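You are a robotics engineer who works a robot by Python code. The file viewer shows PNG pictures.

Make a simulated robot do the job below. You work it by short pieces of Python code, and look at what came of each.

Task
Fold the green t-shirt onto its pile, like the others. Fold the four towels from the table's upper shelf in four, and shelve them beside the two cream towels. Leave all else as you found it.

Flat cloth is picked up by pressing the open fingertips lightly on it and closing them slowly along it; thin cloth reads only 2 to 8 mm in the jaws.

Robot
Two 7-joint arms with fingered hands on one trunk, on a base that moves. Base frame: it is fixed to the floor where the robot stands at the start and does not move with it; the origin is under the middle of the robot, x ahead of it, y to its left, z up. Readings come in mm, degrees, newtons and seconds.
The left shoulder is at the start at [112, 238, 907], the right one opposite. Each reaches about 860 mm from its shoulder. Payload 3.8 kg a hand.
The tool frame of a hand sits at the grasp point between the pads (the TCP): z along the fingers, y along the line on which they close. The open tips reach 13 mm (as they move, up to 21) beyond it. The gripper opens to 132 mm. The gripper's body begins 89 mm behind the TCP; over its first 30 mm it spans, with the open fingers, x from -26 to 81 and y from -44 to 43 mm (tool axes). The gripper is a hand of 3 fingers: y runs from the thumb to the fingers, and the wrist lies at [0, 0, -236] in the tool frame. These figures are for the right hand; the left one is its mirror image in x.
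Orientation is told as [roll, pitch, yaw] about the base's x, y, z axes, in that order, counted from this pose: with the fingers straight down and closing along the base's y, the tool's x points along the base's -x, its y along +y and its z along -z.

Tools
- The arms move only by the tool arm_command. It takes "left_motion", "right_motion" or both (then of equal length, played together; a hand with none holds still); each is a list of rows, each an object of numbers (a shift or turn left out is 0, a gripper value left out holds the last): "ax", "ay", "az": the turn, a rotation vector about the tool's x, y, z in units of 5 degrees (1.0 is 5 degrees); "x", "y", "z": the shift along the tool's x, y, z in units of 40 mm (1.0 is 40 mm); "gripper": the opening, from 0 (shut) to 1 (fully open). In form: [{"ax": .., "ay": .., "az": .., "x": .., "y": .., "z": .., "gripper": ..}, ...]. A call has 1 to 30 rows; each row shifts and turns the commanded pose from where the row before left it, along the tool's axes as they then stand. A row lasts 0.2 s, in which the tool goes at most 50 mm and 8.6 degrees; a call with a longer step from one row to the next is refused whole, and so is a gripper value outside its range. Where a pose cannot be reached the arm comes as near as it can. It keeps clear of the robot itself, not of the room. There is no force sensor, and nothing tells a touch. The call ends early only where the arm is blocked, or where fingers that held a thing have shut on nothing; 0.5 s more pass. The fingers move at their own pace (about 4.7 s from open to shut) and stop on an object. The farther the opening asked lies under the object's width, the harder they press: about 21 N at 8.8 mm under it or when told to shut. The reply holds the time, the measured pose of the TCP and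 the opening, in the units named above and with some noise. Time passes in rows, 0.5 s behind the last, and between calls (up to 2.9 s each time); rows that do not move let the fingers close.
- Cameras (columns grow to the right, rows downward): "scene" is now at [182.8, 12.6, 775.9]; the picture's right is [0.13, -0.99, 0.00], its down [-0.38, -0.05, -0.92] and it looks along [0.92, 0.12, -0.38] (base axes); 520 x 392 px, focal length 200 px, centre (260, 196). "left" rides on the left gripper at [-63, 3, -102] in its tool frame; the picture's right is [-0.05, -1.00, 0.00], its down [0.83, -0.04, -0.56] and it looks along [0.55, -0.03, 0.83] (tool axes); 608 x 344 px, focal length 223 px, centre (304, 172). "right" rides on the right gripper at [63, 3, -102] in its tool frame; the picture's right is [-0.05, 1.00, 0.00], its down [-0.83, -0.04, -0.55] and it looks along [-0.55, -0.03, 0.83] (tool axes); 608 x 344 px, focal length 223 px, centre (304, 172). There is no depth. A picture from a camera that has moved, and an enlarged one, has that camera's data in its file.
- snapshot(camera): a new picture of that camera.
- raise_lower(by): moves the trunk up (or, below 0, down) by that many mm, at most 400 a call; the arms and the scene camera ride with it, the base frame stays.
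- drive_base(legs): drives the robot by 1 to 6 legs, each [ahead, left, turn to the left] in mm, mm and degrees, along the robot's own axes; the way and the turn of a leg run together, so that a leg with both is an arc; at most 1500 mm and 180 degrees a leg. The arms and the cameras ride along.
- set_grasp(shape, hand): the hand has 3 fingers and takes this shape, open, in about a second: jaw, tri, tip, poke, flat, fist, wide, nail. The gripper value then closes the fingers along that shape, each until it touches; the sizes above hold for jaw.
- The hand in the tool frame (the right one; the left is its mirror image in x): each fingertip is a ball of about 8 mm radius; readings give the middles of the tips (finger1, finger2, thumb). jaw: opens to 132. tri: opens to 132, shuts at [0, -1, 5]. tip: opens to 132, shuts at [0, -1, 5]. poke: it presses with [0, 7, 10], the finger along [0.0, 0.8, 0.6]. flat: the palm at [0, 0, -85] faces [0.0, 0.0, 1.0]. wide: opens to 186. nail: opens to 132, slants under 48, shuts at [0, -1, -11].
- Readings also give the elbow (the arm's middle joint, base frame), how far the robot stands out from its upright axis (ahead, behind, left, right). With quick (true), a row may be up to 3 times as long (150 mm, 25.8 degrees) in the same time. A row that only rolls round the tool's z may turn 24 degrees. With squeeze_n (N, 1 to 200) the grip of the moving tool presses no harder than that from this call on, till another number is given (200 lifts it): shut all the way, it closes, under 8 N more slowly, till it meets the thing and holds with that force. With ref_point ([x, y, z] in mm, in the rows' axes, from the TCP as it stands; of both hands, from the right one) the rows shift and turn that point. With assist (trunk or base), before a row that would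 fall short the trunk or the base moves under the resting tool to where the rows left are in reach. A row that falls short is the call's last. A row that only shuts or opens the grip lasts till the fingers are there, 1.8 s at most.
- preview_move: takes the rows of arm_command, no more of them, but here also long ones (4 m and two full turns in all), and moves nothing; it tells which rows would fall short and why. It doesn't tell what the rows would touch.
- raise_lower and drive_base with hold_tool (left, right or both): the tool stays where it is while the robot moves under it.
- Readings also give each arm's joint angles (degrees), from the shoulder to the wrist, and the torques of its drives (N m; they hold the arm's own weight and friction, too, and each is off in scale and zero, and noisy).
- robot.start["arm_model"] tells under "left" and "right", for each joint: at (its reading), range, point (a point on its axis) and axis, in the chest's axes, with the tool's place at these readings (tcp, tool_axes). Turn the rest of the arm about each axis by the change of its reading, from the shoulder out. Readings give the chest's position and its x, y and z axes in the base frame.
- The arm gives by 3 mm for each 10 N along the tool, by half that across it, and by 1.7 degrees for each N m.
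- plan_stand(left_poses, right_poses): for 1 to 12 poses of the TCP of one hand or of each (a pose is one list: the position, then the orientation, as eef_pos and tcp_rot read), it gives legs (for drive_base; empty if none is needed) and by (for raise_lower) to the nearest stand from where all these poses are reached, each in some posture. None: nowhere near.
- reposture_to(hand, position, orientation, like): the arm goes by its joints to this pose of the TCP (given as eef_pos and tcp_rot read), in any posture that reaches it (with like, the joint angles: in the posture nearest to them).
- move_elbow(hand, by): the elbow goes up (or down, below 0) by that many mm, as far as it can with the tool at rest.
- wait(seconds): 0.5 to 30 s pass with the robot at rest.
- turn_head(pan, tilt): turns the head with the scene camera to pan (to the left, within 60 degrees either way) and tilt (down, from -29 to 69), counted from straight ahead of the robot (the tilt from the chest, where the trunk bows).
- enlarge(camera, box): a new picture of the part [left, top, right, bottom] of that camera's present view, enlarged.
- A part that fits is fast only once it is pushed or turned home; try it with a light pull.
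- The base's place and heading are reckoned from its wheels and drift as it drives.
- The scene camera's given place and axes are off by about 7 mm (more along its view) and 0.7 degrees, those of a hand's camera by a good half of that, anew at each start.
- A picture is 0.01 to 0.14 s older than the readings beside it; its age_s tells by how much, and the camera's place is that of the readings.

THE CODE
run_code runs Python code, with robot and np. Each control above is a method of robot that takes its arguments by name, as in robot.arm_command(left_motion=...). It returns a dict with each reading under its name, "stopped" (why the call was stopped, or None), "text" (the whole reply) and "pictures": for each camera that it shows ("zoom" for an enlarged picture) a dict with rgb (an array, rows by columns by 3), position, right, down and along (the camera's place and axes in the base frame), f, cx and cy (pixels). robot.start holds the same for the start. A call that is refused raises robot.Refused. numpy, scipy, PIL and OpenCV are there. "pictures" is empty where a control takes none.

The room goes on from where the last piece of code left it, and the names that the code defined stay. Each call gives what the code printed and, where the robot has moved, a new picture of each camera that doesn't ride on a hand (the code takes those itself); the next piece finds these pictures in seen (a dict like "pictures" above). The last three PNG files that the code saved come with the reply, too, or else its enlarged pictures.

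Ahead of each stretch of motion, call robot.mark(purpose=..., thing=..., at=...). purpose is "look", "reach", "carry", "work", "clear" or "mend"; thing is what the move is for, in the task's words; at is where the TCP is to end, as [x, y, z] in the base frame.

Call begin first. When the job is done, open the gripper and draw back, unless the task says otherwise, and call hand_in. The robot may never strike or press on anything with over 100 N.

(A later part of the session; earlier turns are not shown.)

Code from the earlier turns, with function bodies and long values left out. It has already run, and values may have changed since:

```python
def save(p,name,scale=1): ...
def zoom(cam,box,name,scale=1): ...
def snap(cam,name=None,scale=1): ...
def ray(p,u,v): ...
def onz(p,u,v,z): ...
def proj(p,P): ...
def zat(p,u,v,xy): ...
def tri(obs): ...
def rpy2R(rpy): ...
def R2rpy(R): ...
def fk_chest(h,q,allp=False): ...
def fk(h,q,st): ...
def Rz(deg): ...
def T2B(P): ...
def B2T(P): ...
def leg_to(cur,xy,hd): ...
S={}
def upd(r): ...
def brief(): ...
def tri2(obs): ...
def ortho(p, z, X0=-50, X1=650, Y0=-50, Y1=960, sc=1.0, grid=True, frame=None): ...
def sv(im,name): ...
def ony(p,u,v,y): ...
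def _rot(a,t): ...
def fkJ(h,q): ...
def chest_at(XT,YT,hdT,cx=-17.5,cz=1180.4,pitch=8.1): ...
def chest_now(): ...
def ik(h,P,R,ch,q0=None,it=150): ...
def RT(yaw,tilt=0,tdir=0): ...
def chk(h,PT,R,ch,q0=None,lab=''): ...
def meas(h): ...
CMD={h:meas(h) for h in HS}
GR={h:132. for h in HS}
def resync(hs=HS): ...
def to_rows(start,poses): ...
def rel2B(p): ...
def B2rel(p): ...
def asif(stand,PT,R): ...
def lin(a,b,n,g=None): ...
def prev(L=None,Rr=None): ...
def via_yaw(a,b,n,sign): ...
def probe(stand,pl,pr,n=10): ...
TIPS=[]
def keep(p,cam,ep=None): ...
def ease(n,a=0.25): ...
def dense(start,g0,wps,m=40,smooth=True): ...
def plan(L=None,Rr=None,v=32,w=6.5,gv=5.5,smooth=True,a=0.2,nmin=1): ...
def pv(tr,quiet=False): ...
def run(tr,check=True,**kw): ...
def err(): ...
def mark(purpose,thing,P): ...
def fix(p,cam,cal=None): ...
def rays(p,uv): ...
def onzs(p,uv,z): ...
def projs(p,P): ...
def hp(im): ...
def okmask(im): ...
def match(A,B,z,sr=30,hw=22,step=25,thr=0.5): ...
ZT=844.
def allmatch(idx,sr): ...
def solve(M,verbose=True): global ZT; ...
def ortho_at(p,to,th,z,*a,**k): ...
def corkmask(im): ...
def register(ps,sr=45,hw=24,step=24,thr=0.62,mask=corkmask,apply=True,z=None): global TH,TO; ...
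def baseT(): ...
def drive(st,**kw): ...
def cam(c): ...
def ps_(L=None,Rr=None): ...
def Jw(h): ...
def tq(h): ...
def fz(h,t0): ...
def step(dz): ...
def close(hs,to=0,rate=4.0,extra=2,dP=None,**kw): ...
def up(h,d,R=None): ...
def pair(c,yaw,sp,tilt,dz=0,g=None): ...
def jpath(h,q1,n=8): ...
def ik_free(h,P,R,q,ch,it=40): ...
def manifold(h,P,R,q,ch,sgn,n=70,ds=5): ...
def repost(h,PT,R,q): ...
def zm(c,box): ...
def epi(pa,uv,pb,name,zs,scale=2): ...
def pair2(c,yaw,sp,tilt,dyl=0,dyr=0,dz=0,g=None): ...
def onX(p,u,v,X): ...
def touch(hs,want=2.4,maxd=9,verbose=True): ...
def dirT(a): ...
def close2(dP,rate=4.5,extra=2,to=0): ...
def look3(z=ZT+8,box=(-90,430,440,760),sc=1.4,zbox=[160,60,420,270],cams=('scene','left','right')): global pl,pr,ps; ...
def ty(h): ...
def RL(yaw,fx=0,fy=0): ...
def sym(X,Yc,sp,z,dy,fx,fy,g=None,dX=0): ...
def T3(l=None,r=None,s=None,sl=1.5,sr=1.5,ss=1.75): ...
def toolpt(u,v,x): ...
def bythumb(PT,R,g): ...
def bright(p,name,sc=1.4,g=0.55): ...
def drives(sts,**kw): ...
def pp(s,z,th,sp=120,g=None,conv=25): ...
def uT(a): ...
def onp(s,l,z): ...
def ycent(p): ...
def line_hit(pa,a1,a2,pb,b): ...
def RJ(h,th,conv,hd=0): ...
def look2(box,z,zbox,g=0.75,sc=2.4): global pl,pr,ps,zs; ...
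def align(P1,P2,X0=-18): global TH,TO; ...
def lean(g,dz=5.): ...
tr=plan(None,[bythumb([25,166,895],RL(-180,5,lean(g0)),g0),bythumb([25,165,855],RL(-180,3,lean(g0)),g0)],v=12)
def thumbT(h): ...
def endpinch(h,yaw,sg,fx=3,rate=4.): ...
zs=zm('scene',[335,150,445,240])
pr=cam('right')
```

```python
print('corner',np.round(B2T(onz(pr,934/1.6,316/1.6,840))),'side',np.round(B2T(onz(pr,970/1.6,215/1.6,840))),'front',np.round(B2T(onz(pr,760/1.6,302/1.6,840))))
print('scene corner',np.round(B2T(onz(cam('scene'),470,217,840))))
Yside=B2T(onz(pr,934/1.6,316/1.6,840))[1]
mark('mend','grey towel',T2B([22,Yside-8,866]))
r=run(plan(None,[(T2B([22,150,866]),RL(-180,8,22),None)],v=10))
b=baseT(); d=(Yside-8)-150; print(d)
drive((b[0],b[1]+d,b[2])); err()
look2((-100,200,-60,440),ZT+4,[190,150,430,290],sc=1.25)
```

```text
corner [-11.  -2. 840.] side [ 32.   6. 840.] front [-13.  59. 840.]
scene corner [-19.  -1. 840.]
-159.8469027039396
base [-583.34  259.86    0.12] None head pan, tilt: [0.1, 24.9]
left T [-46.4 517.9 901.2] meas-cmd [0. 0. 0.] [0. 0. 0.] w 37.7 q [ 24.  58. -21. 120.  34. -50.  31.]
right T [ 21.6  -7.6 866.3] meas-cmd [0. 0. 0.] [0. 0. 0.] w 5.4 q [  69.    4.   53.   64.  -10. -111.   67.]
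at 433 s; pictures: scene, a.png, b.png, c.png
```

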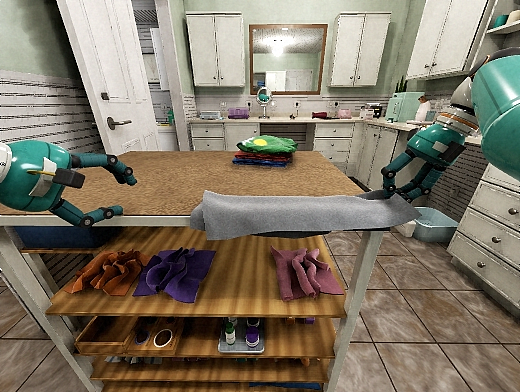

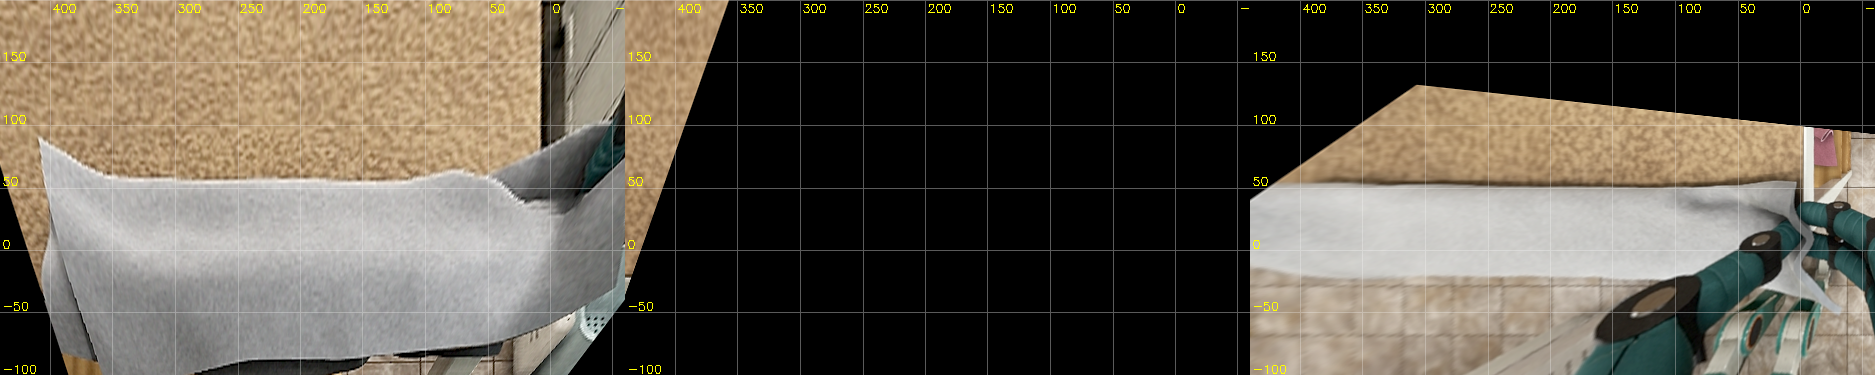

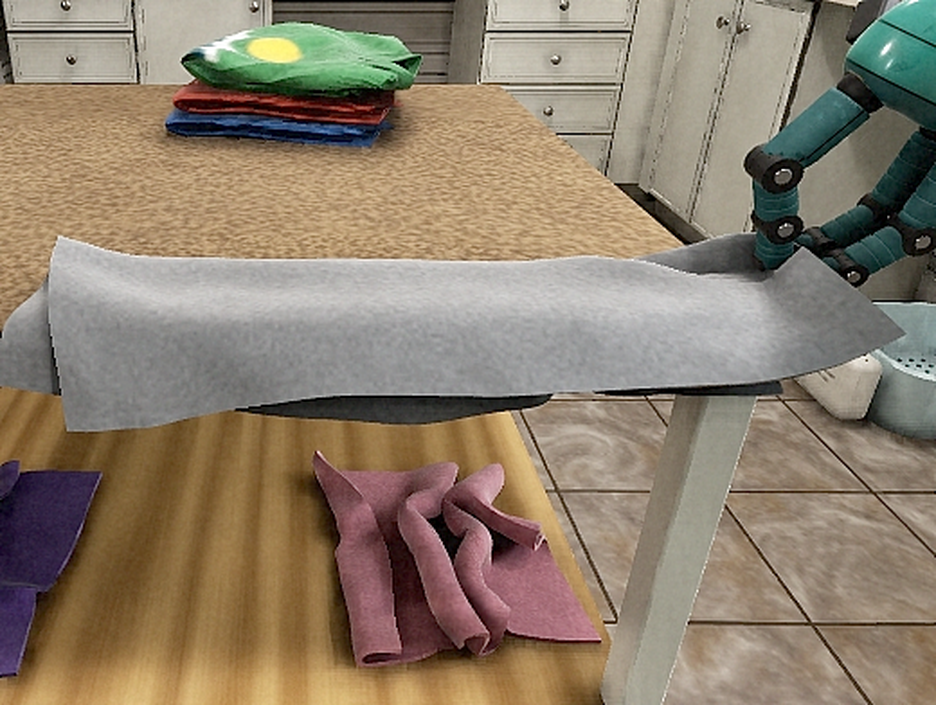

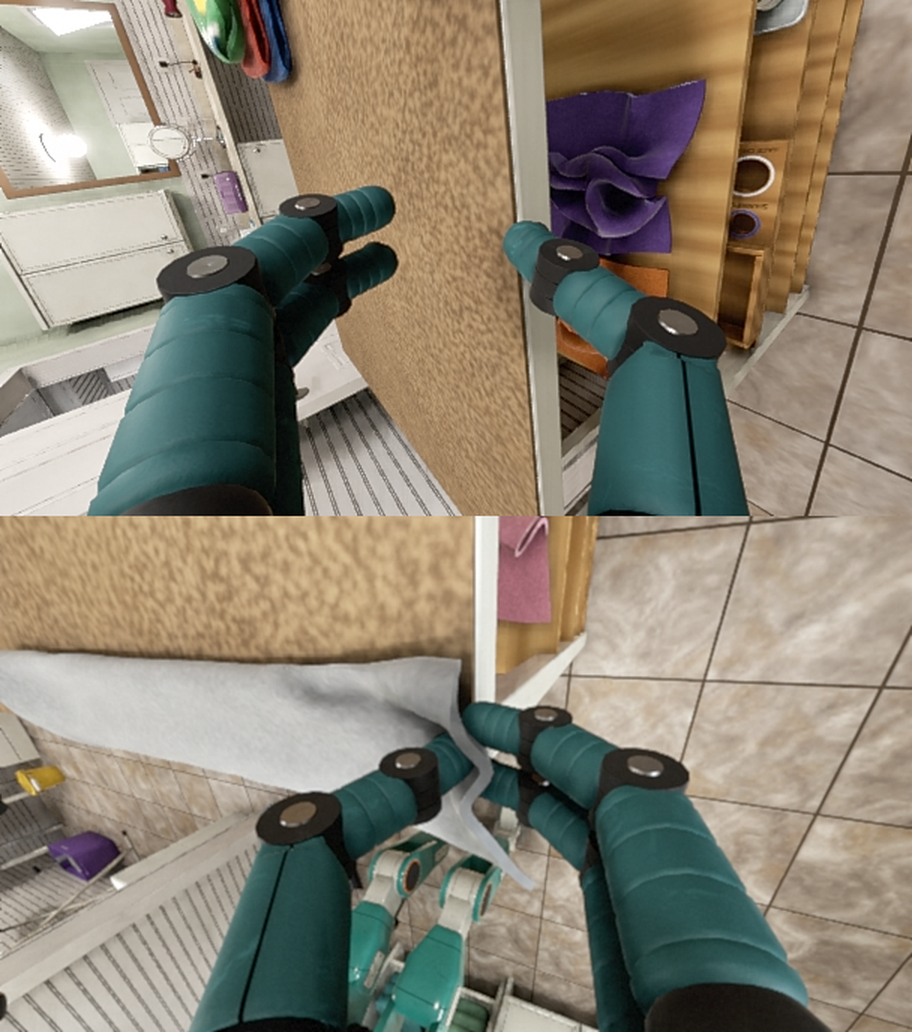

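```python
mark('mend','grey towel',T2B([125,20,885]))
Rr=[(T2B([35,0,900]),RL(-180,14,20),None),(T2B([80,12,915]),RL(-180,26,18),None),(T2B([122,22,890]),RL(-180,34,16),None)]
tr=plan(None,Rr,v=12,w=5)
if pv(tr):
    run(tr,check=False); err()
    look2((-100,220,-60,440),ZT+2,[170,150,420,280],sc=1.25)
```

```text
preview 13 rows ok
left T [-46.4 517.4 901.2] meas-cmd [-0.  -0.5  0. ] [0. 0. 0.] w 37.7 q [ 24.  58. -21. 120.  34. -50.  31.]
right T [122.3  21.2 889.8] meas-cmd [ 0.3 -0.8 -0.2] [ 0.2  0.1 -0.1] w 5.1 q [ 68.  -2.  51.  67.  -7. -84.  67.]
at 437 s; pictures: scene, a.png, b.png, c.png
```

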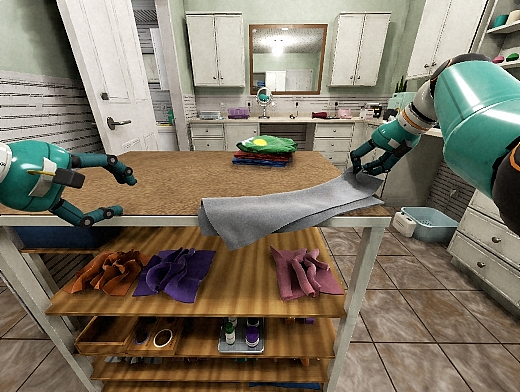

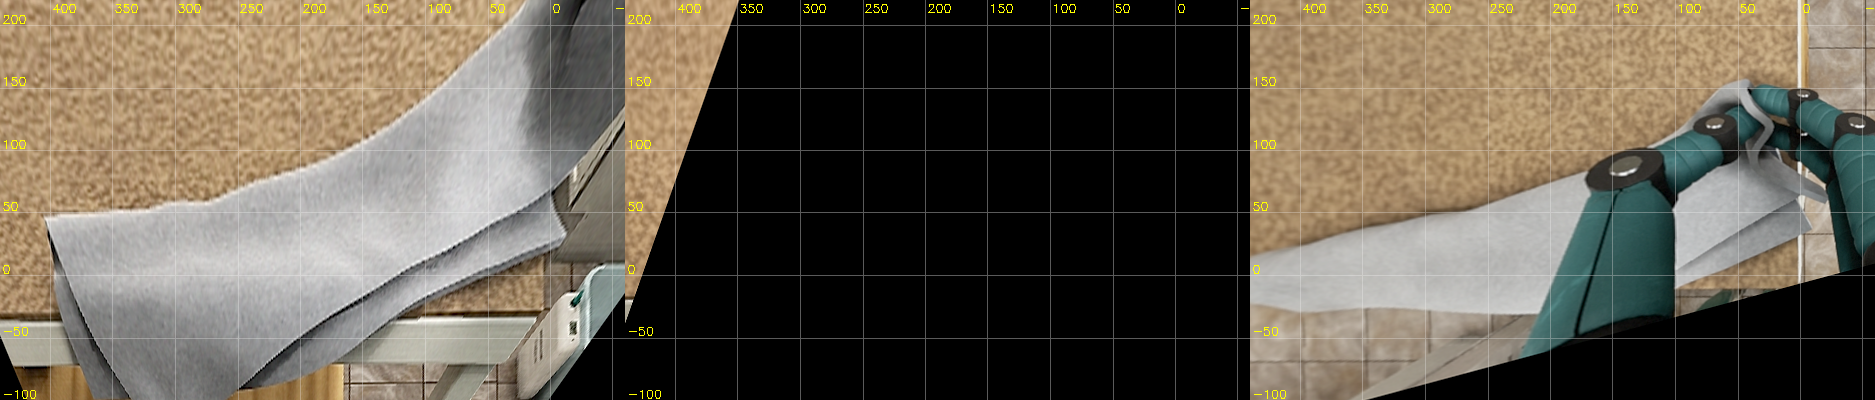

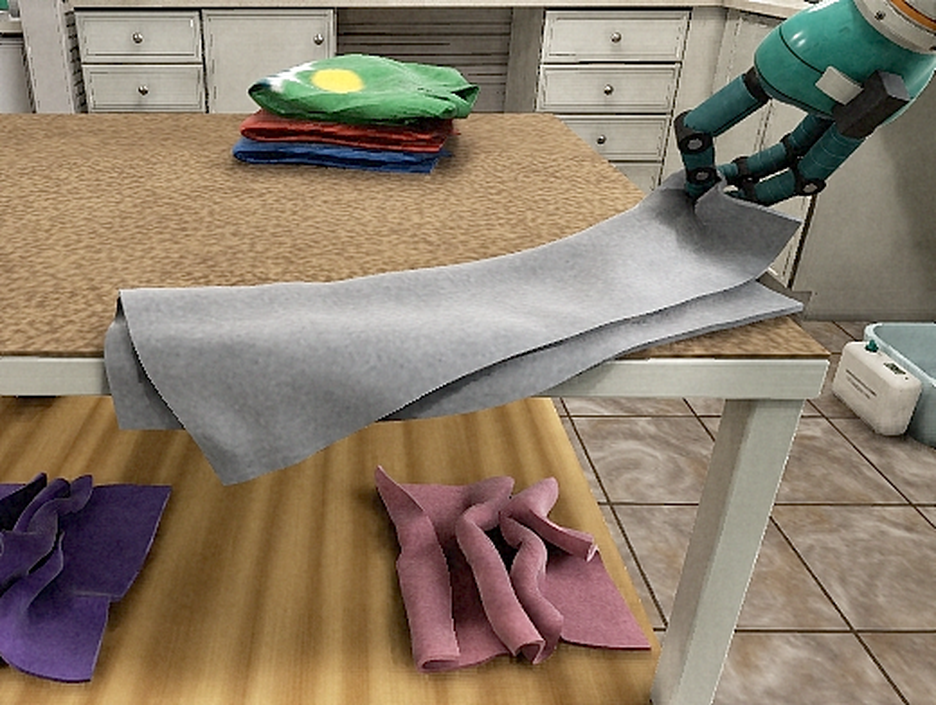

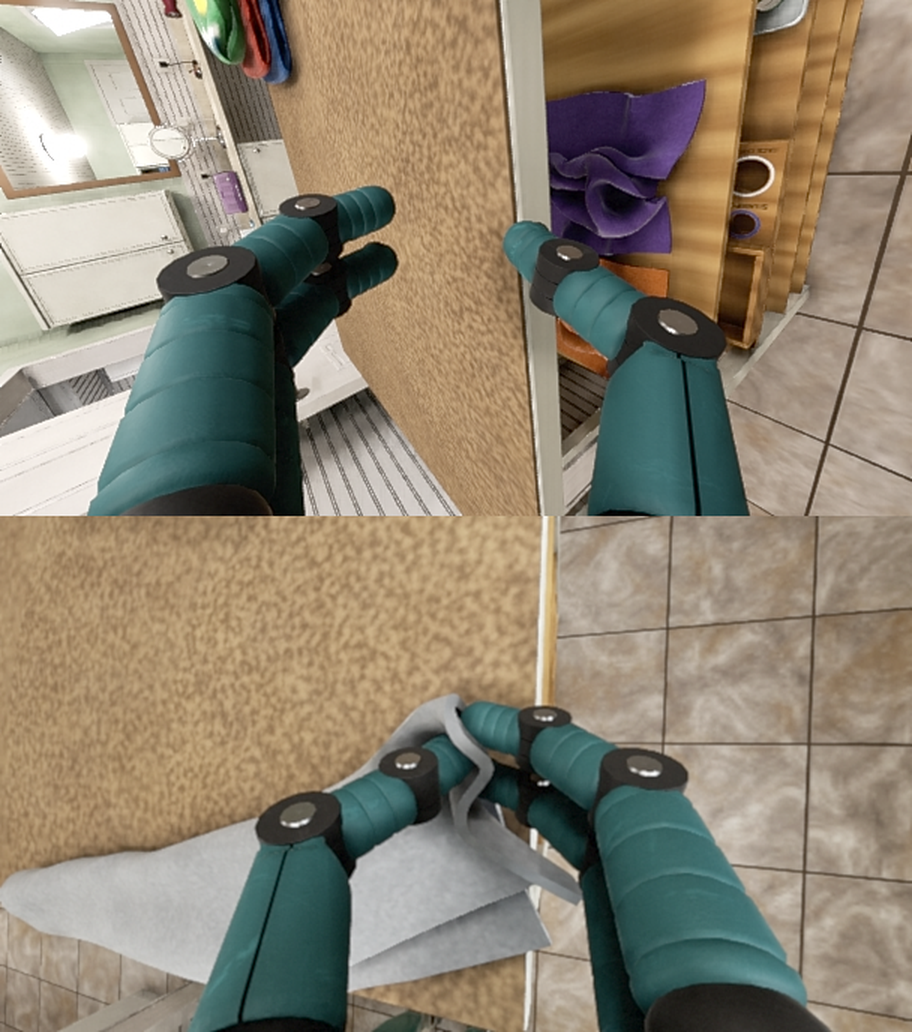

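```python
print(np.round(onX(zs,226/1.8,484/1.8,-42)),np.round(onX(zs,119/1.8,430/1.8,-32)))
Rs=RJ('left',76,10)
L=[(T2B([-85,470,880]),RJ('left',62,16),62),(T2B([-110,390,830]),RJ('left',72,12),95),bythumb([-85,338,742],Rs,120)]
tr=plan(L,None,v=20,w=5)
mark('mend','grey towel',T2B([-88,340,860]))
if pv(tr):
    run(tr,check=False); err()
    ps=cam('scene'); pl=cam('left'); zs=zm('scene',[170,180,290,280]); bright(zs,'a.png',1.8,0.75); bright(pl,'b.png',1.7,0.75)
```

```text
[-42. 330. 770.] [-32. 390. 798.]
preview 17 rows ok
left T [-72.7 335.4 810.1] meas-cmd [-0.3 -0.3  0.2] [ 0.1 -0.1 -0.1] w 118.3 q [  9.   8. -29. 106. -38. -32.  44.]
right T [121.8  21.5 889.9] meas-cmd [-0.2 -0.5 -0.1] [ 0.2  0.1 -0.1] w 5.1 q [ 68.  -2.  51.  67.  -7. -84.  67.]
at 441 s; pictures: scene, a.png, b.png
```

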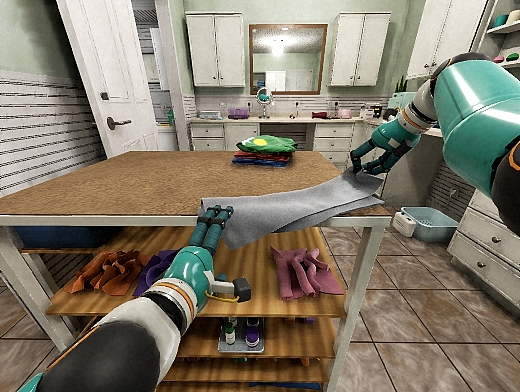

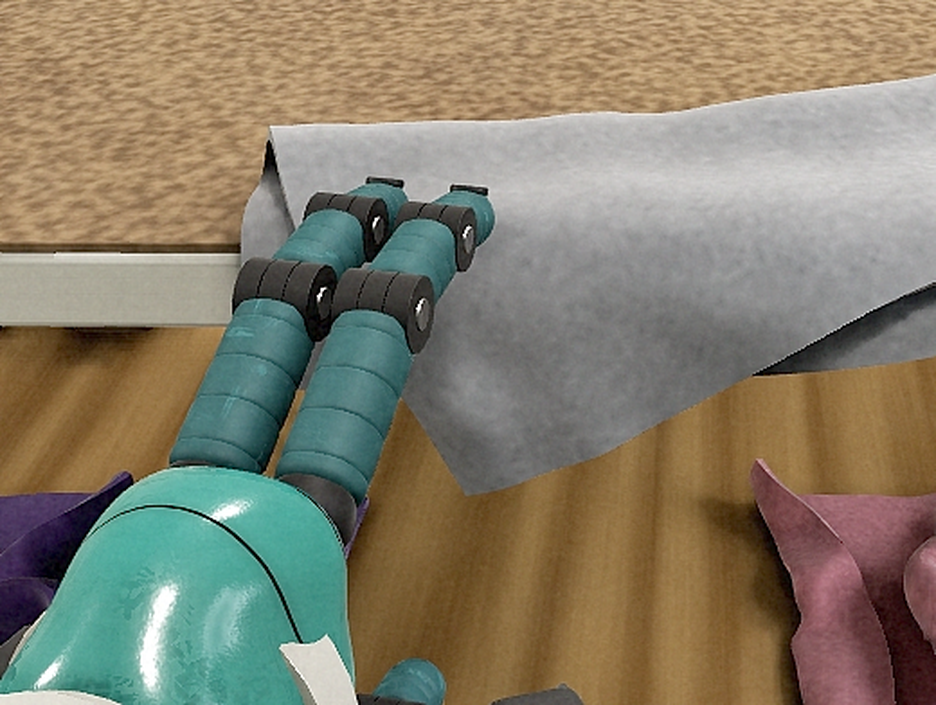

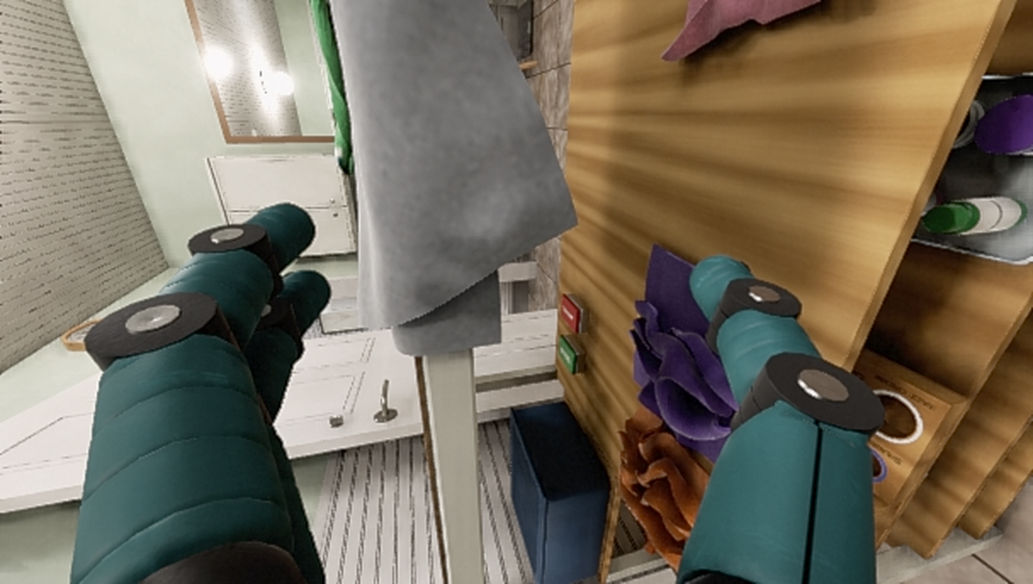

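```python
print(tri2([(zs,466/1.8,495/1.8),(pl,578/1.7,225/1.7)]))
print('fold end',tri2([(zs,270/1.8,127/1.8),(pl,362/1.7,329/1.7)]))
print('lower corner',np.round(onX(pl,500/1.7,343/1.7,-28)),np.round(onX(pl,497/1.7,270/1.7,-28)))
print('edge top/bottom',line_hit(zs,(0,253/1.8),(240/1.8,253/1.8),pl,(424/1.7,400/1.7)),line_hit(zs,(0,325/1.8),(240/1.8,325/1.8),pl,(475/1.7,400/1.7)))
```

```text
(array([-61.68, 326.76, 785.58]), [array([ 2. , -0.8]), array([0.5, 1.8])])
fold end (array([ -0.68, 389.72, 869.52]), [array([-0.7,  0.3]), array([-0.2, -0.4])])
lower corner [-28. 390. 805.] [-28. 353. 807.]
edge top/bottom [-27.8 417.4 842.6] [-27.5 422.5 818.1]
at 441 s; pictures: none, as the robot has not moved
```

```python
L=[bythumb([-50,326,758],Rs,108),bythumb([-36,323,783],Rs,88),bythumb([-41,323,798],Rs,72),bythumb([-60,323,811],Rs,52),bythumb([-74,323,830],Rs,30)]
tr=plan(L,None,v=14,w=5)
if pv(tr):
    run(tr,check=False)
    ps=cam('scene'); pl=cam('left'); zs=zm('scene',[170,180,290,280]); bright(zs,'a.png',1.8,0.75); bright(pl,'b.png',1.7,0.75); err()
```

```text
preview 19 rows ok
left T [-72.7 322.4 854. ] meas-cmd [-0.6 -0.3 -0.3] [ 0.1 -0.1 -0.1] w 28.9 q [ 12.   8. -31. 112. -34. -41.  40.]
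right T [121.8  21.4 890. ] meas-cmd [-0.2 -0.6  0. ] [ 0.2  0.1 -0.1] w 5.1 q [ 68.  -2.  51.  67.  -7. -84.  67.]
at 445 s; pictures: scene, a.png, b.png
```

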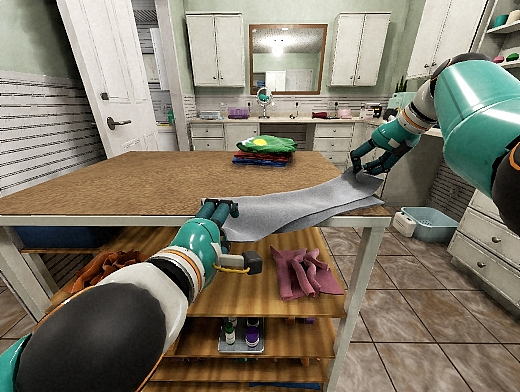

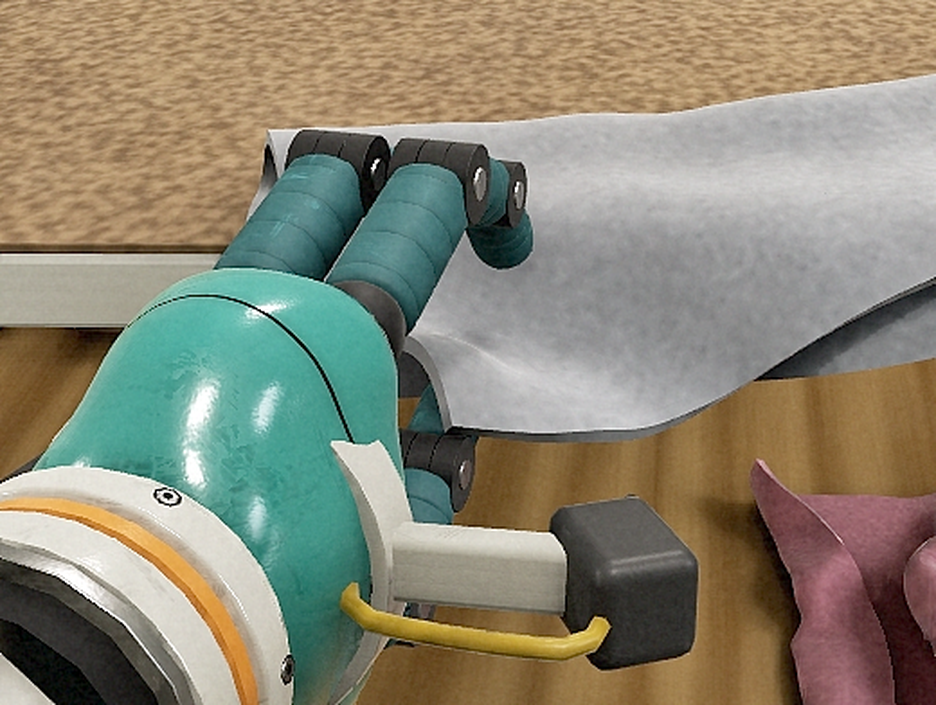

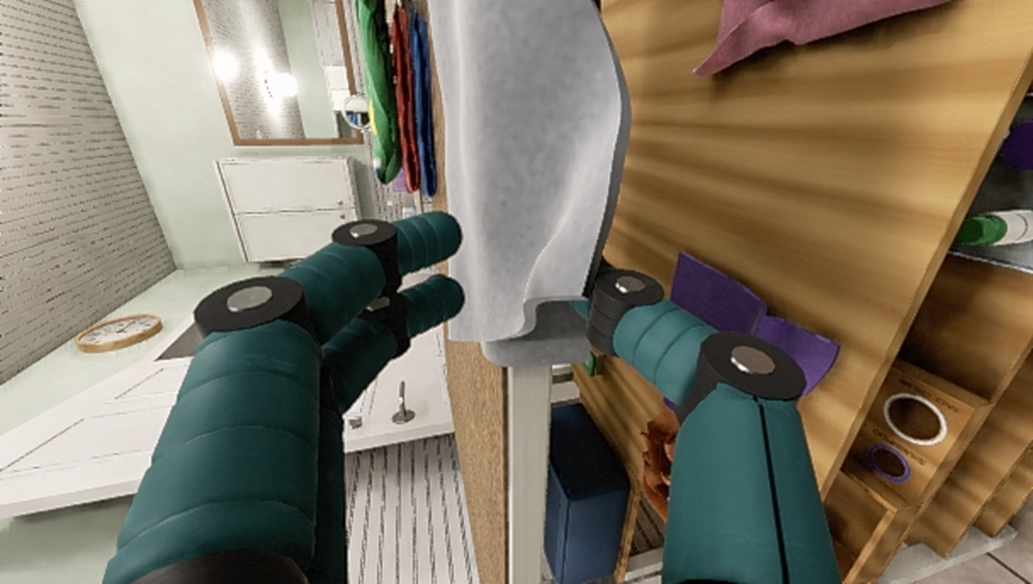

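```python
close2({'left':-ty('left')*12},rate=4.5); err()
L=[(T2B([-68,324,865]),RJ('left',72,12),None),(T2B([-35,322,885]),RJ('left',64,20),None)]
Rr=[(T2B([112,8,884]),RL(-180,32,16),None),(T2B([92,-14,866]),RL(-180,28,20),None)]
tr=plan(L,Rr,v=10,w=5)
if pv(tr):
    run(tr,check=False); err()
    look2((-100,220,-100,400),ZT+2,[300,150,430,240],sc=1.25)
```

```text
left T [-74.6 322.2 842.4] meas-cmd [ 0.4 -0.9 -0.2] [-0.  -0.1 -0.1] w 0.0 q [ 10.   8. -31. 110. -35. -39.  41.]
right T [121.8  21.4 890. ] meas-cmd [-0.2 -0.6  0. ] [ 0.2  0.1 -0.1] w 5.1 q [ 68.  -2.  51.  67.  -7. -84.  67.]
preview 7 rows ok
left T [-34.7 322.1 884.7] meas-cmd [ 0.3  0.1 -0.3] [0.1 0.3 0.2] w 0.0 q [ 28.  20. -29. 114.   0. -58.  28.]
right T [ 92.3 -14.6 866.3] meas-cmd [ 0.3 -0.6  0.3] [-0.1 -0.2 -0.2] w 5.1 q [ 66.   3.  54.  66.  -4. -91.  64.]
at 449 s; pictures: scene, a.png, b.png, c.png
```

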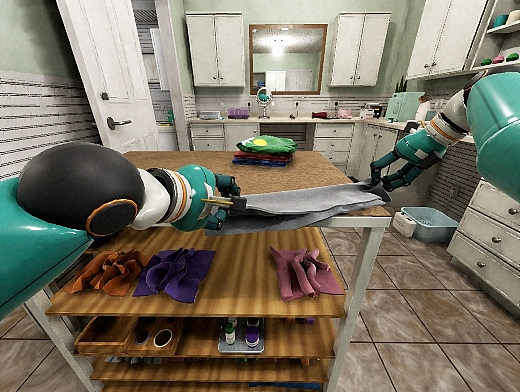

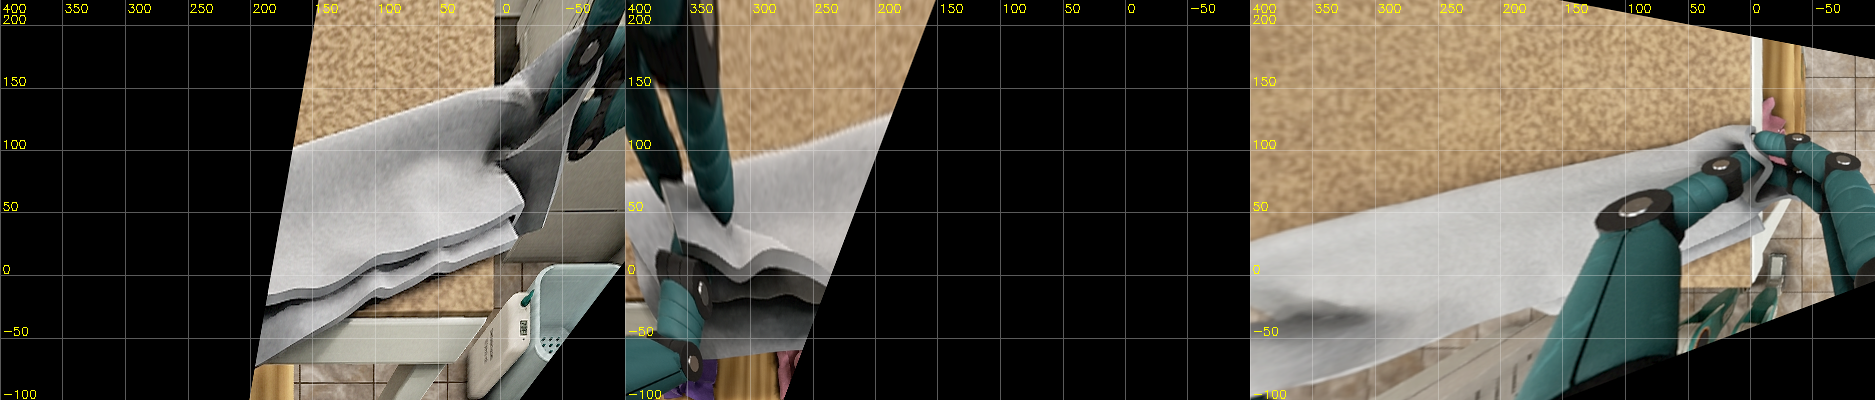

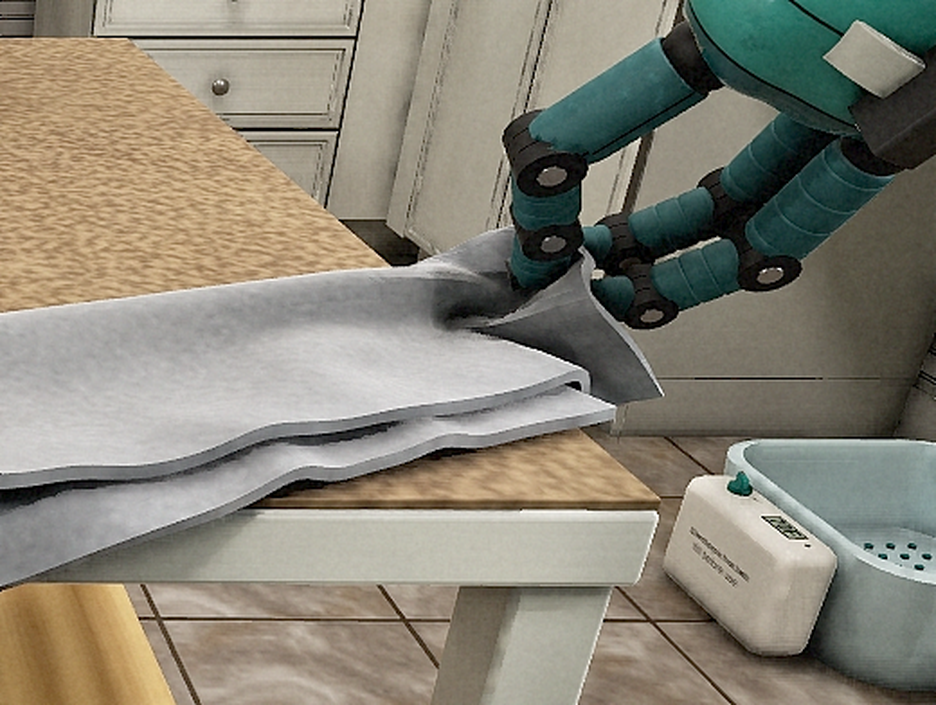

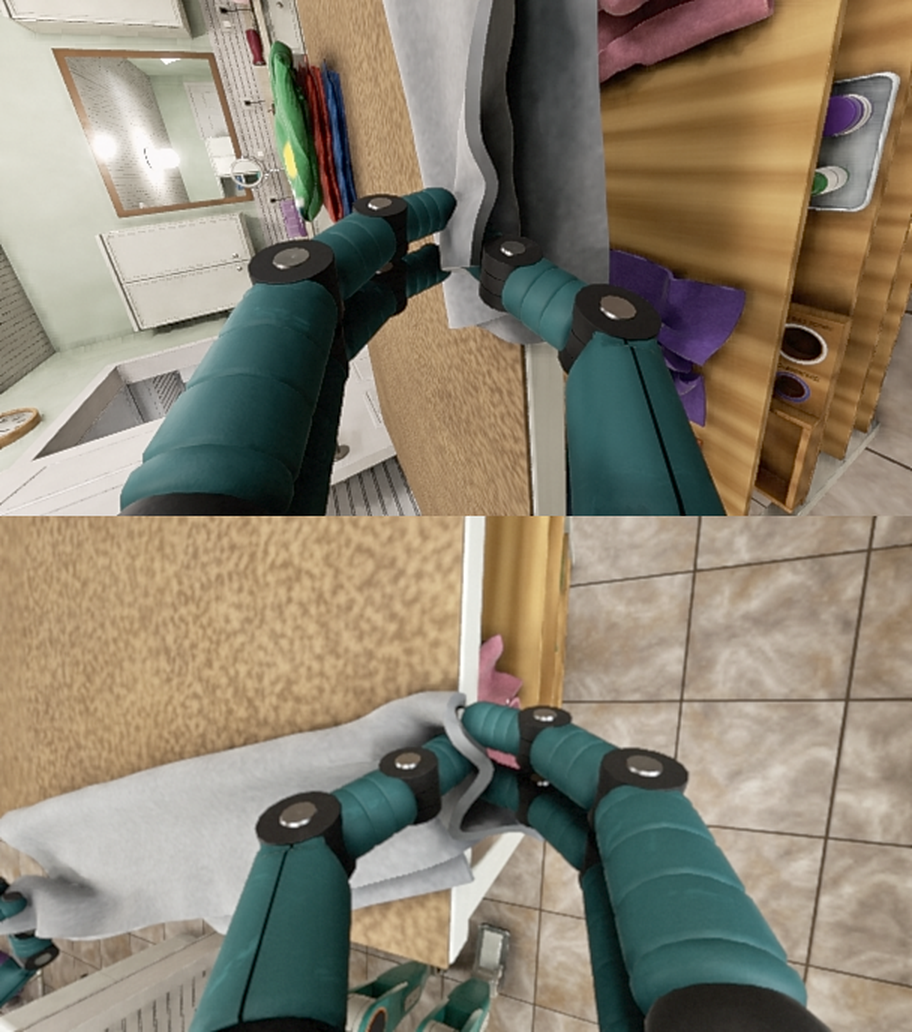

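```python
L=[bythumb([-58,323,850],RJ('left',70,14),16),bythumb([-70,323,826],Rs,34),bythumb([-52,322,800],Rs,64),bythumb([-38,316,778],Rs,90)]
tr=plan(L,None,v=14,w=5)
if pv(tr):
    run(tr,check=False); err()
    ps=cam('scene'); pl=cam('left'); zs=zm('scene',[170,180,290,280]); bright(zs,'a.png',1.8,0.75); bright(pl,'b.png',1.7,0.75)
```

```text
preview 19 rows ok
left T [-28.7 313.7 830.3] meas-cmd [ 0.3 -0.7 -1.1] [ 0.4  0.2 -0.1] w 87.7 q [ 17.   6. -28. 100. -34. -36.  42.]
right T [ 92.3 -14.4 866. ] meas-cmd [ 0.3 -0.4  0. ] [-0.1 -0.2 -0.2] w 5.1 q [ 66.   2.  54.  66.  -4. -91.  64.]
at 454 s; pictures: scene, a.png, b.png
```

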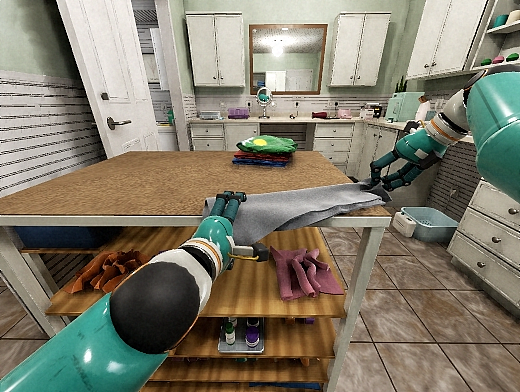

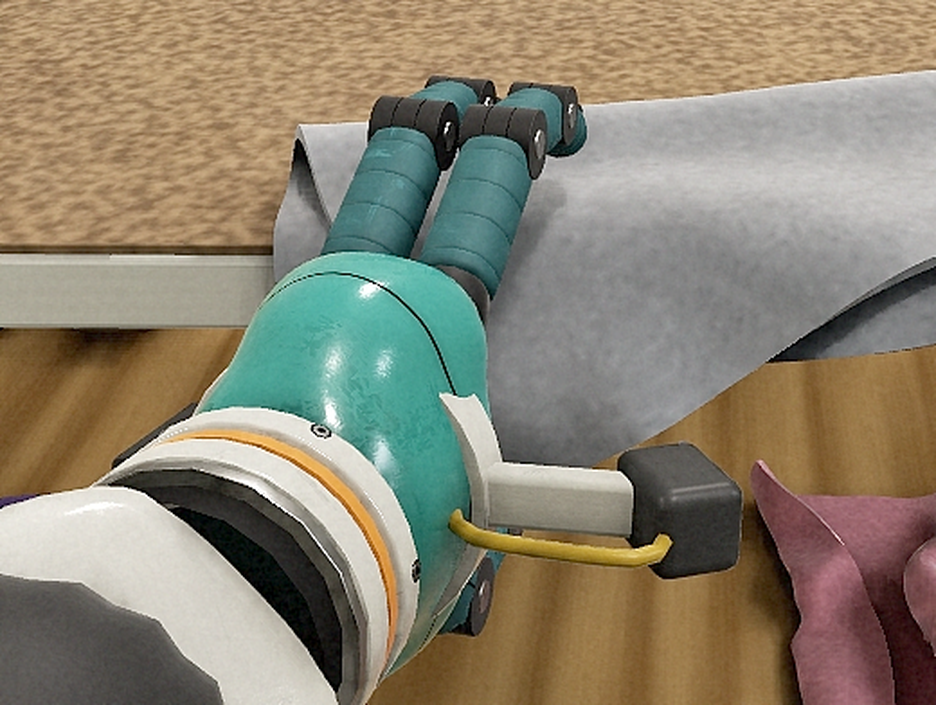

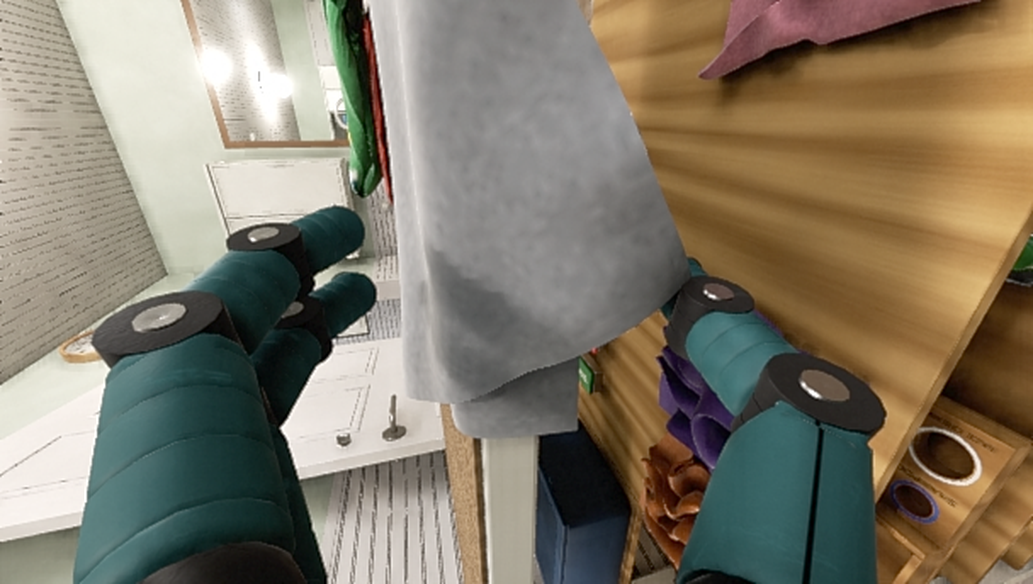

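```python
tip=onX(pl,690/1.7,272/1.7,-58); print(np.round(tip))
Y=tip[1]-15
L=[bythumb([-35,Y+3,776],Rs,90),bythumb([-35,Y,790],Rs,80),bythumb([-39,Y,803],Rs,68),bythumb([-54,Y,815],Rs,50),bythumb([-66,Y,832],Rs,30)]
tr=plan(L,None,v=12,w=5)
if pv(tr):
    run(tr,check=False); err()
    ps=cam('scene'); pl=cam('left'); zs=zm('scene',[180,180,300,280]); bright(zs,'a.png',1.8,0.75); bright(pl,'b.png',1.7,0.75)
```

```text
[-58. 306. 793.]
preview 15 rows ok
left T [-63.8 290.3 855.9] meas-cmd [ 0.3 -0.6 -0.4] [ 0.3  0.2 -0.1] w 28.2 q [ 14.   4. -32. 108. -37. -42.  40.]
right T [ 92.4 -14.5 866.3] meas-cmd [ 0.4 -0.5  0.3] [-0.1 -0.2 -0.2] w 5.1 q [ 66.   2.  54.  66.  -4. -91.  64.]
at 458 s; pictures: scene, a.png, b.png
```

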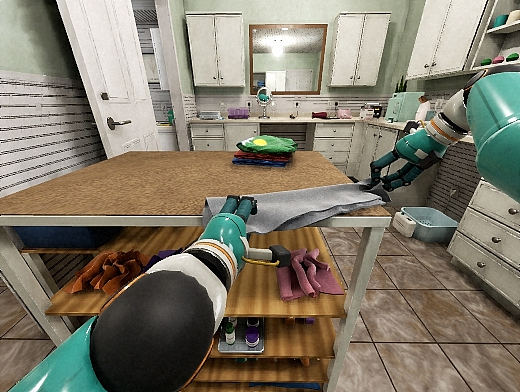

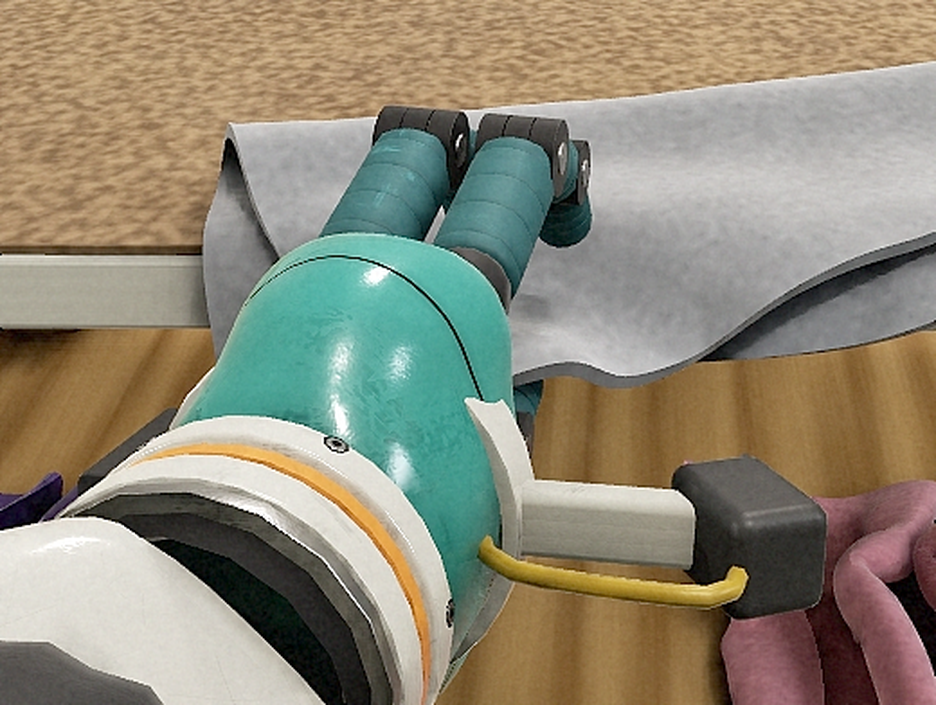

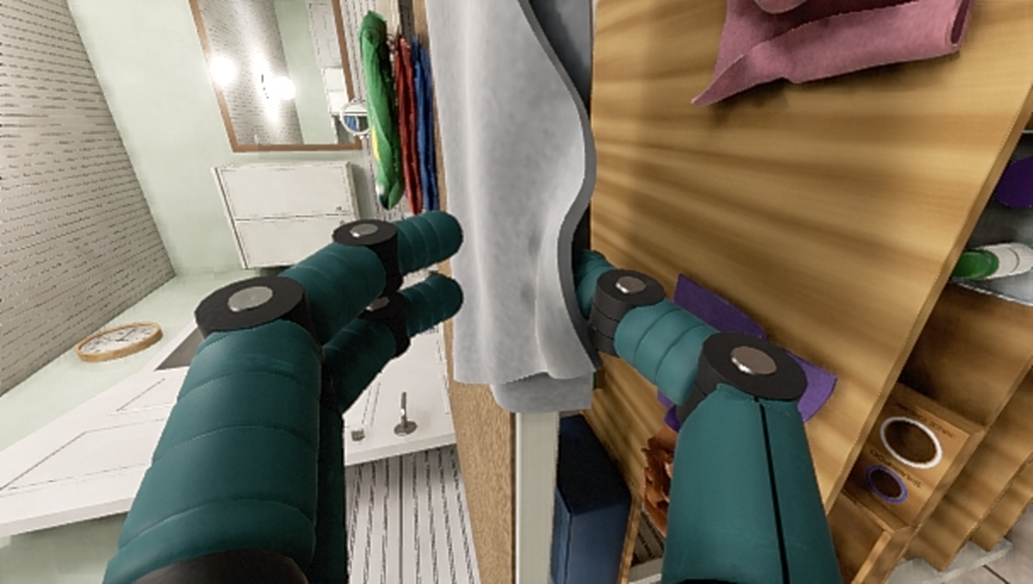

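```python
p=thumbT('left'); seq=[]; n=7
for i in range(n+2):
    f=min(1,(i+1)/n); g=30*(1-f); R=RJ('left',76-20*min(1,f*1.6),10+6*f)
    P,R,_=bythumb(p+np.array([5,0,6.])*min(1,f*1.6),R,max(g,6)); seq.append((P,R,g))
run({'left':seq}); err()
pl=cam('left'); bright(pl,'b.png',1.7,0.75)
```

```text
left T [-57.4 290.2 850.1] meas-cmd [ 0.3 -0.1 -0.1] [0.2 0.1 0. ] w 0.0 q [ 26.   8. -29. 111.  -8. -68.  25.]
right T [ 92.4 -14.3 866.4] meas-cmd [ 0.4 -0.3  0.4] [-0.1 -0.2 -0.2] w 5.1 q [ 66.   2.  54.  66.  -4. -91.  64.]
at 460 s; pictures: scene, b.png
```

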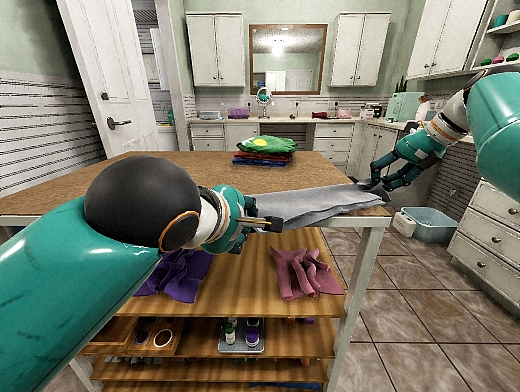

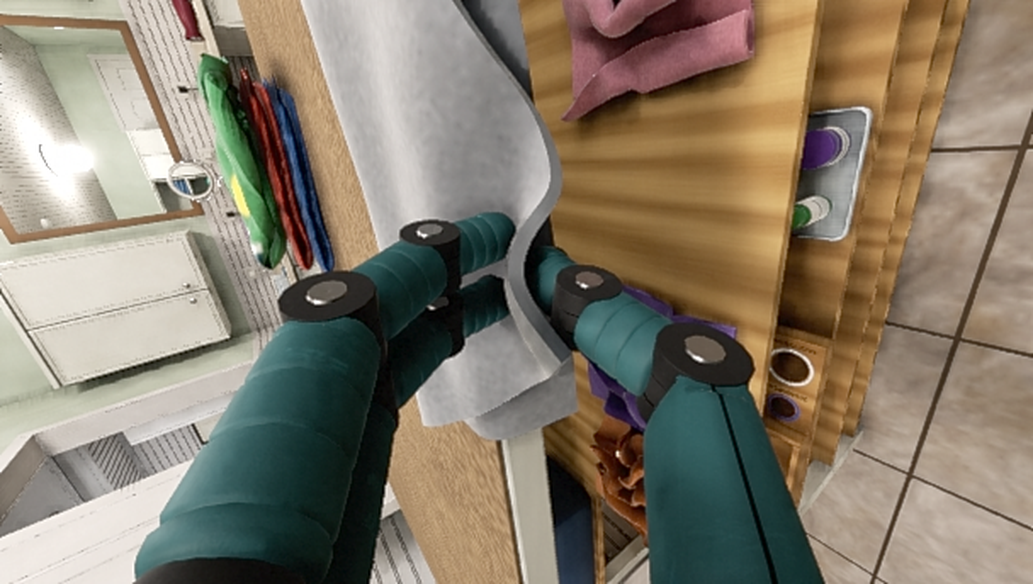

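```python
print(S['left_fingertips'],S['right_fingertips'])
bright(zm('left',[250,110,370,240]),'a.png',1.7,0.7)
print([ (h,w,np.round(t,1).tolist()) for h,w,t in TIPS[-60:] if h=='left' and w<8][:6])
```

```text
[[-12.2, 5.4, 7.3], [12.2, 5.3, 5.7], [-0.5, -11.8, 4.7]] [[11.6, 6.7, 3.4], [-11.9, 8.1, 3.0], [-0.4, -5.3, 1.2]]
[('left', 7.8, [[-11.6, 9.4, 3.4], [12.3, 8.8, 4.1], [-0.3, -7.7, 2.2]]), ('left', 7.8, [[-11.6, 9.4, 3.4], [12.3, 8.8, 4.1], [-0.3, -7.7, 2.2]]), ('left', 6.8, [[-13.2, 7.7, 2.9], [11.1, 8.4, 3.3], [-0.2, -5.2, 0.7]]), ('left', 6.5, [[-13.2, 7.7, 2.9], [11.1, 8.4, 3.3], [-0.2, -5.2, 0.7]]), ('left', 6.5, [[-13.2, 7.7, 2.9], [11.1, 8.4, 3.3], [-0.2, -5.2, 0.7]]), ('left', 6.5, [[-13.2, 7.7, 2.9], [11.1, 8.4, 3.3], [-0.2, -5.2, 0.7]])]
at 460 s; pictures: a.png
```

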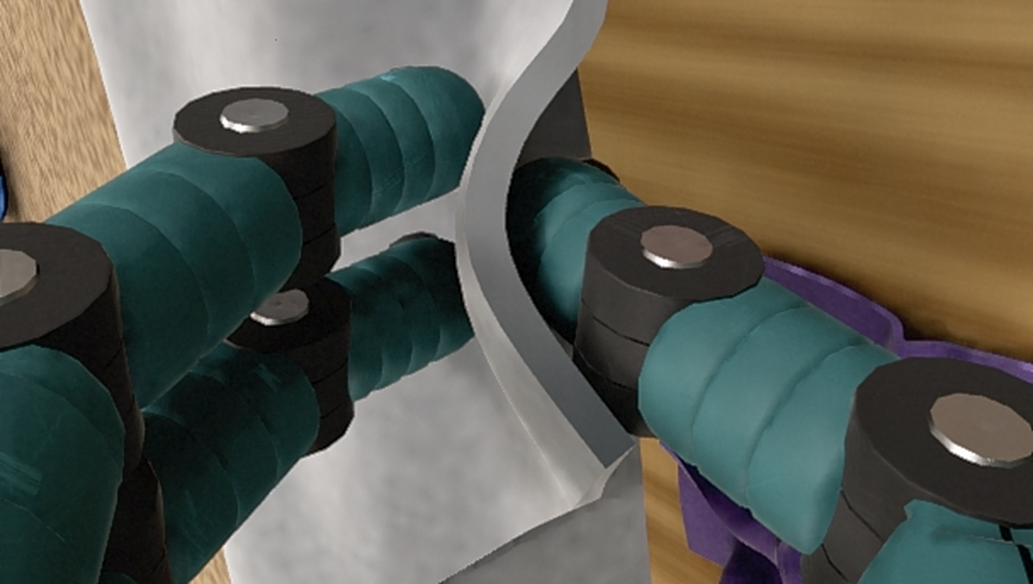

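```python
r=upd(robot.set_grasp(shape='tri',hand='left')); GR['left']=132.; resync(['left']); print(S['left_fingertips'],S['left_grip_width'])
L=[bythumb([-72,296,765],RJ('left',68,12),118),bythumb([-48,296,765],Rs,104)]
run(plan(L,None,v=14,w=5)); err(); print(S['left_fingertips'])
ps=cam('scene'); pl=cam('left'); zs=zm('scene',[180,180,300,280]); bright(zs,'a.png',1.8,0.75); bright(pl,'b.png',1.7,0.75)
```

```text
[[-11.8, 67.8, 7.8], [11.6, 66.7, 8.2], [-0.3, -70.9, 6.0]] 124.4
left T [-37.4 293.8 825.2] meas-cmd [-0.1 -0.3  0. ] [-0.1  0.1  0. ] w 105.1 q [ 16.   1. -28.  99. -38. -34.  42.]
right T [ 92.4 -14.4 866.5] meas-cmd [ 0.4 -0.4  0.5] [-0.1 -0.2 -0.2] w 5.1 q [ 66.   2.  54.  66.  -4. -91.  64.]
[[-11.1, 58.9, 6.5], [11.9, 58.0, 5.0], [0.3, -61.0, 5.0]]
at 463 s; pictures: scene, a.png, b.png
```

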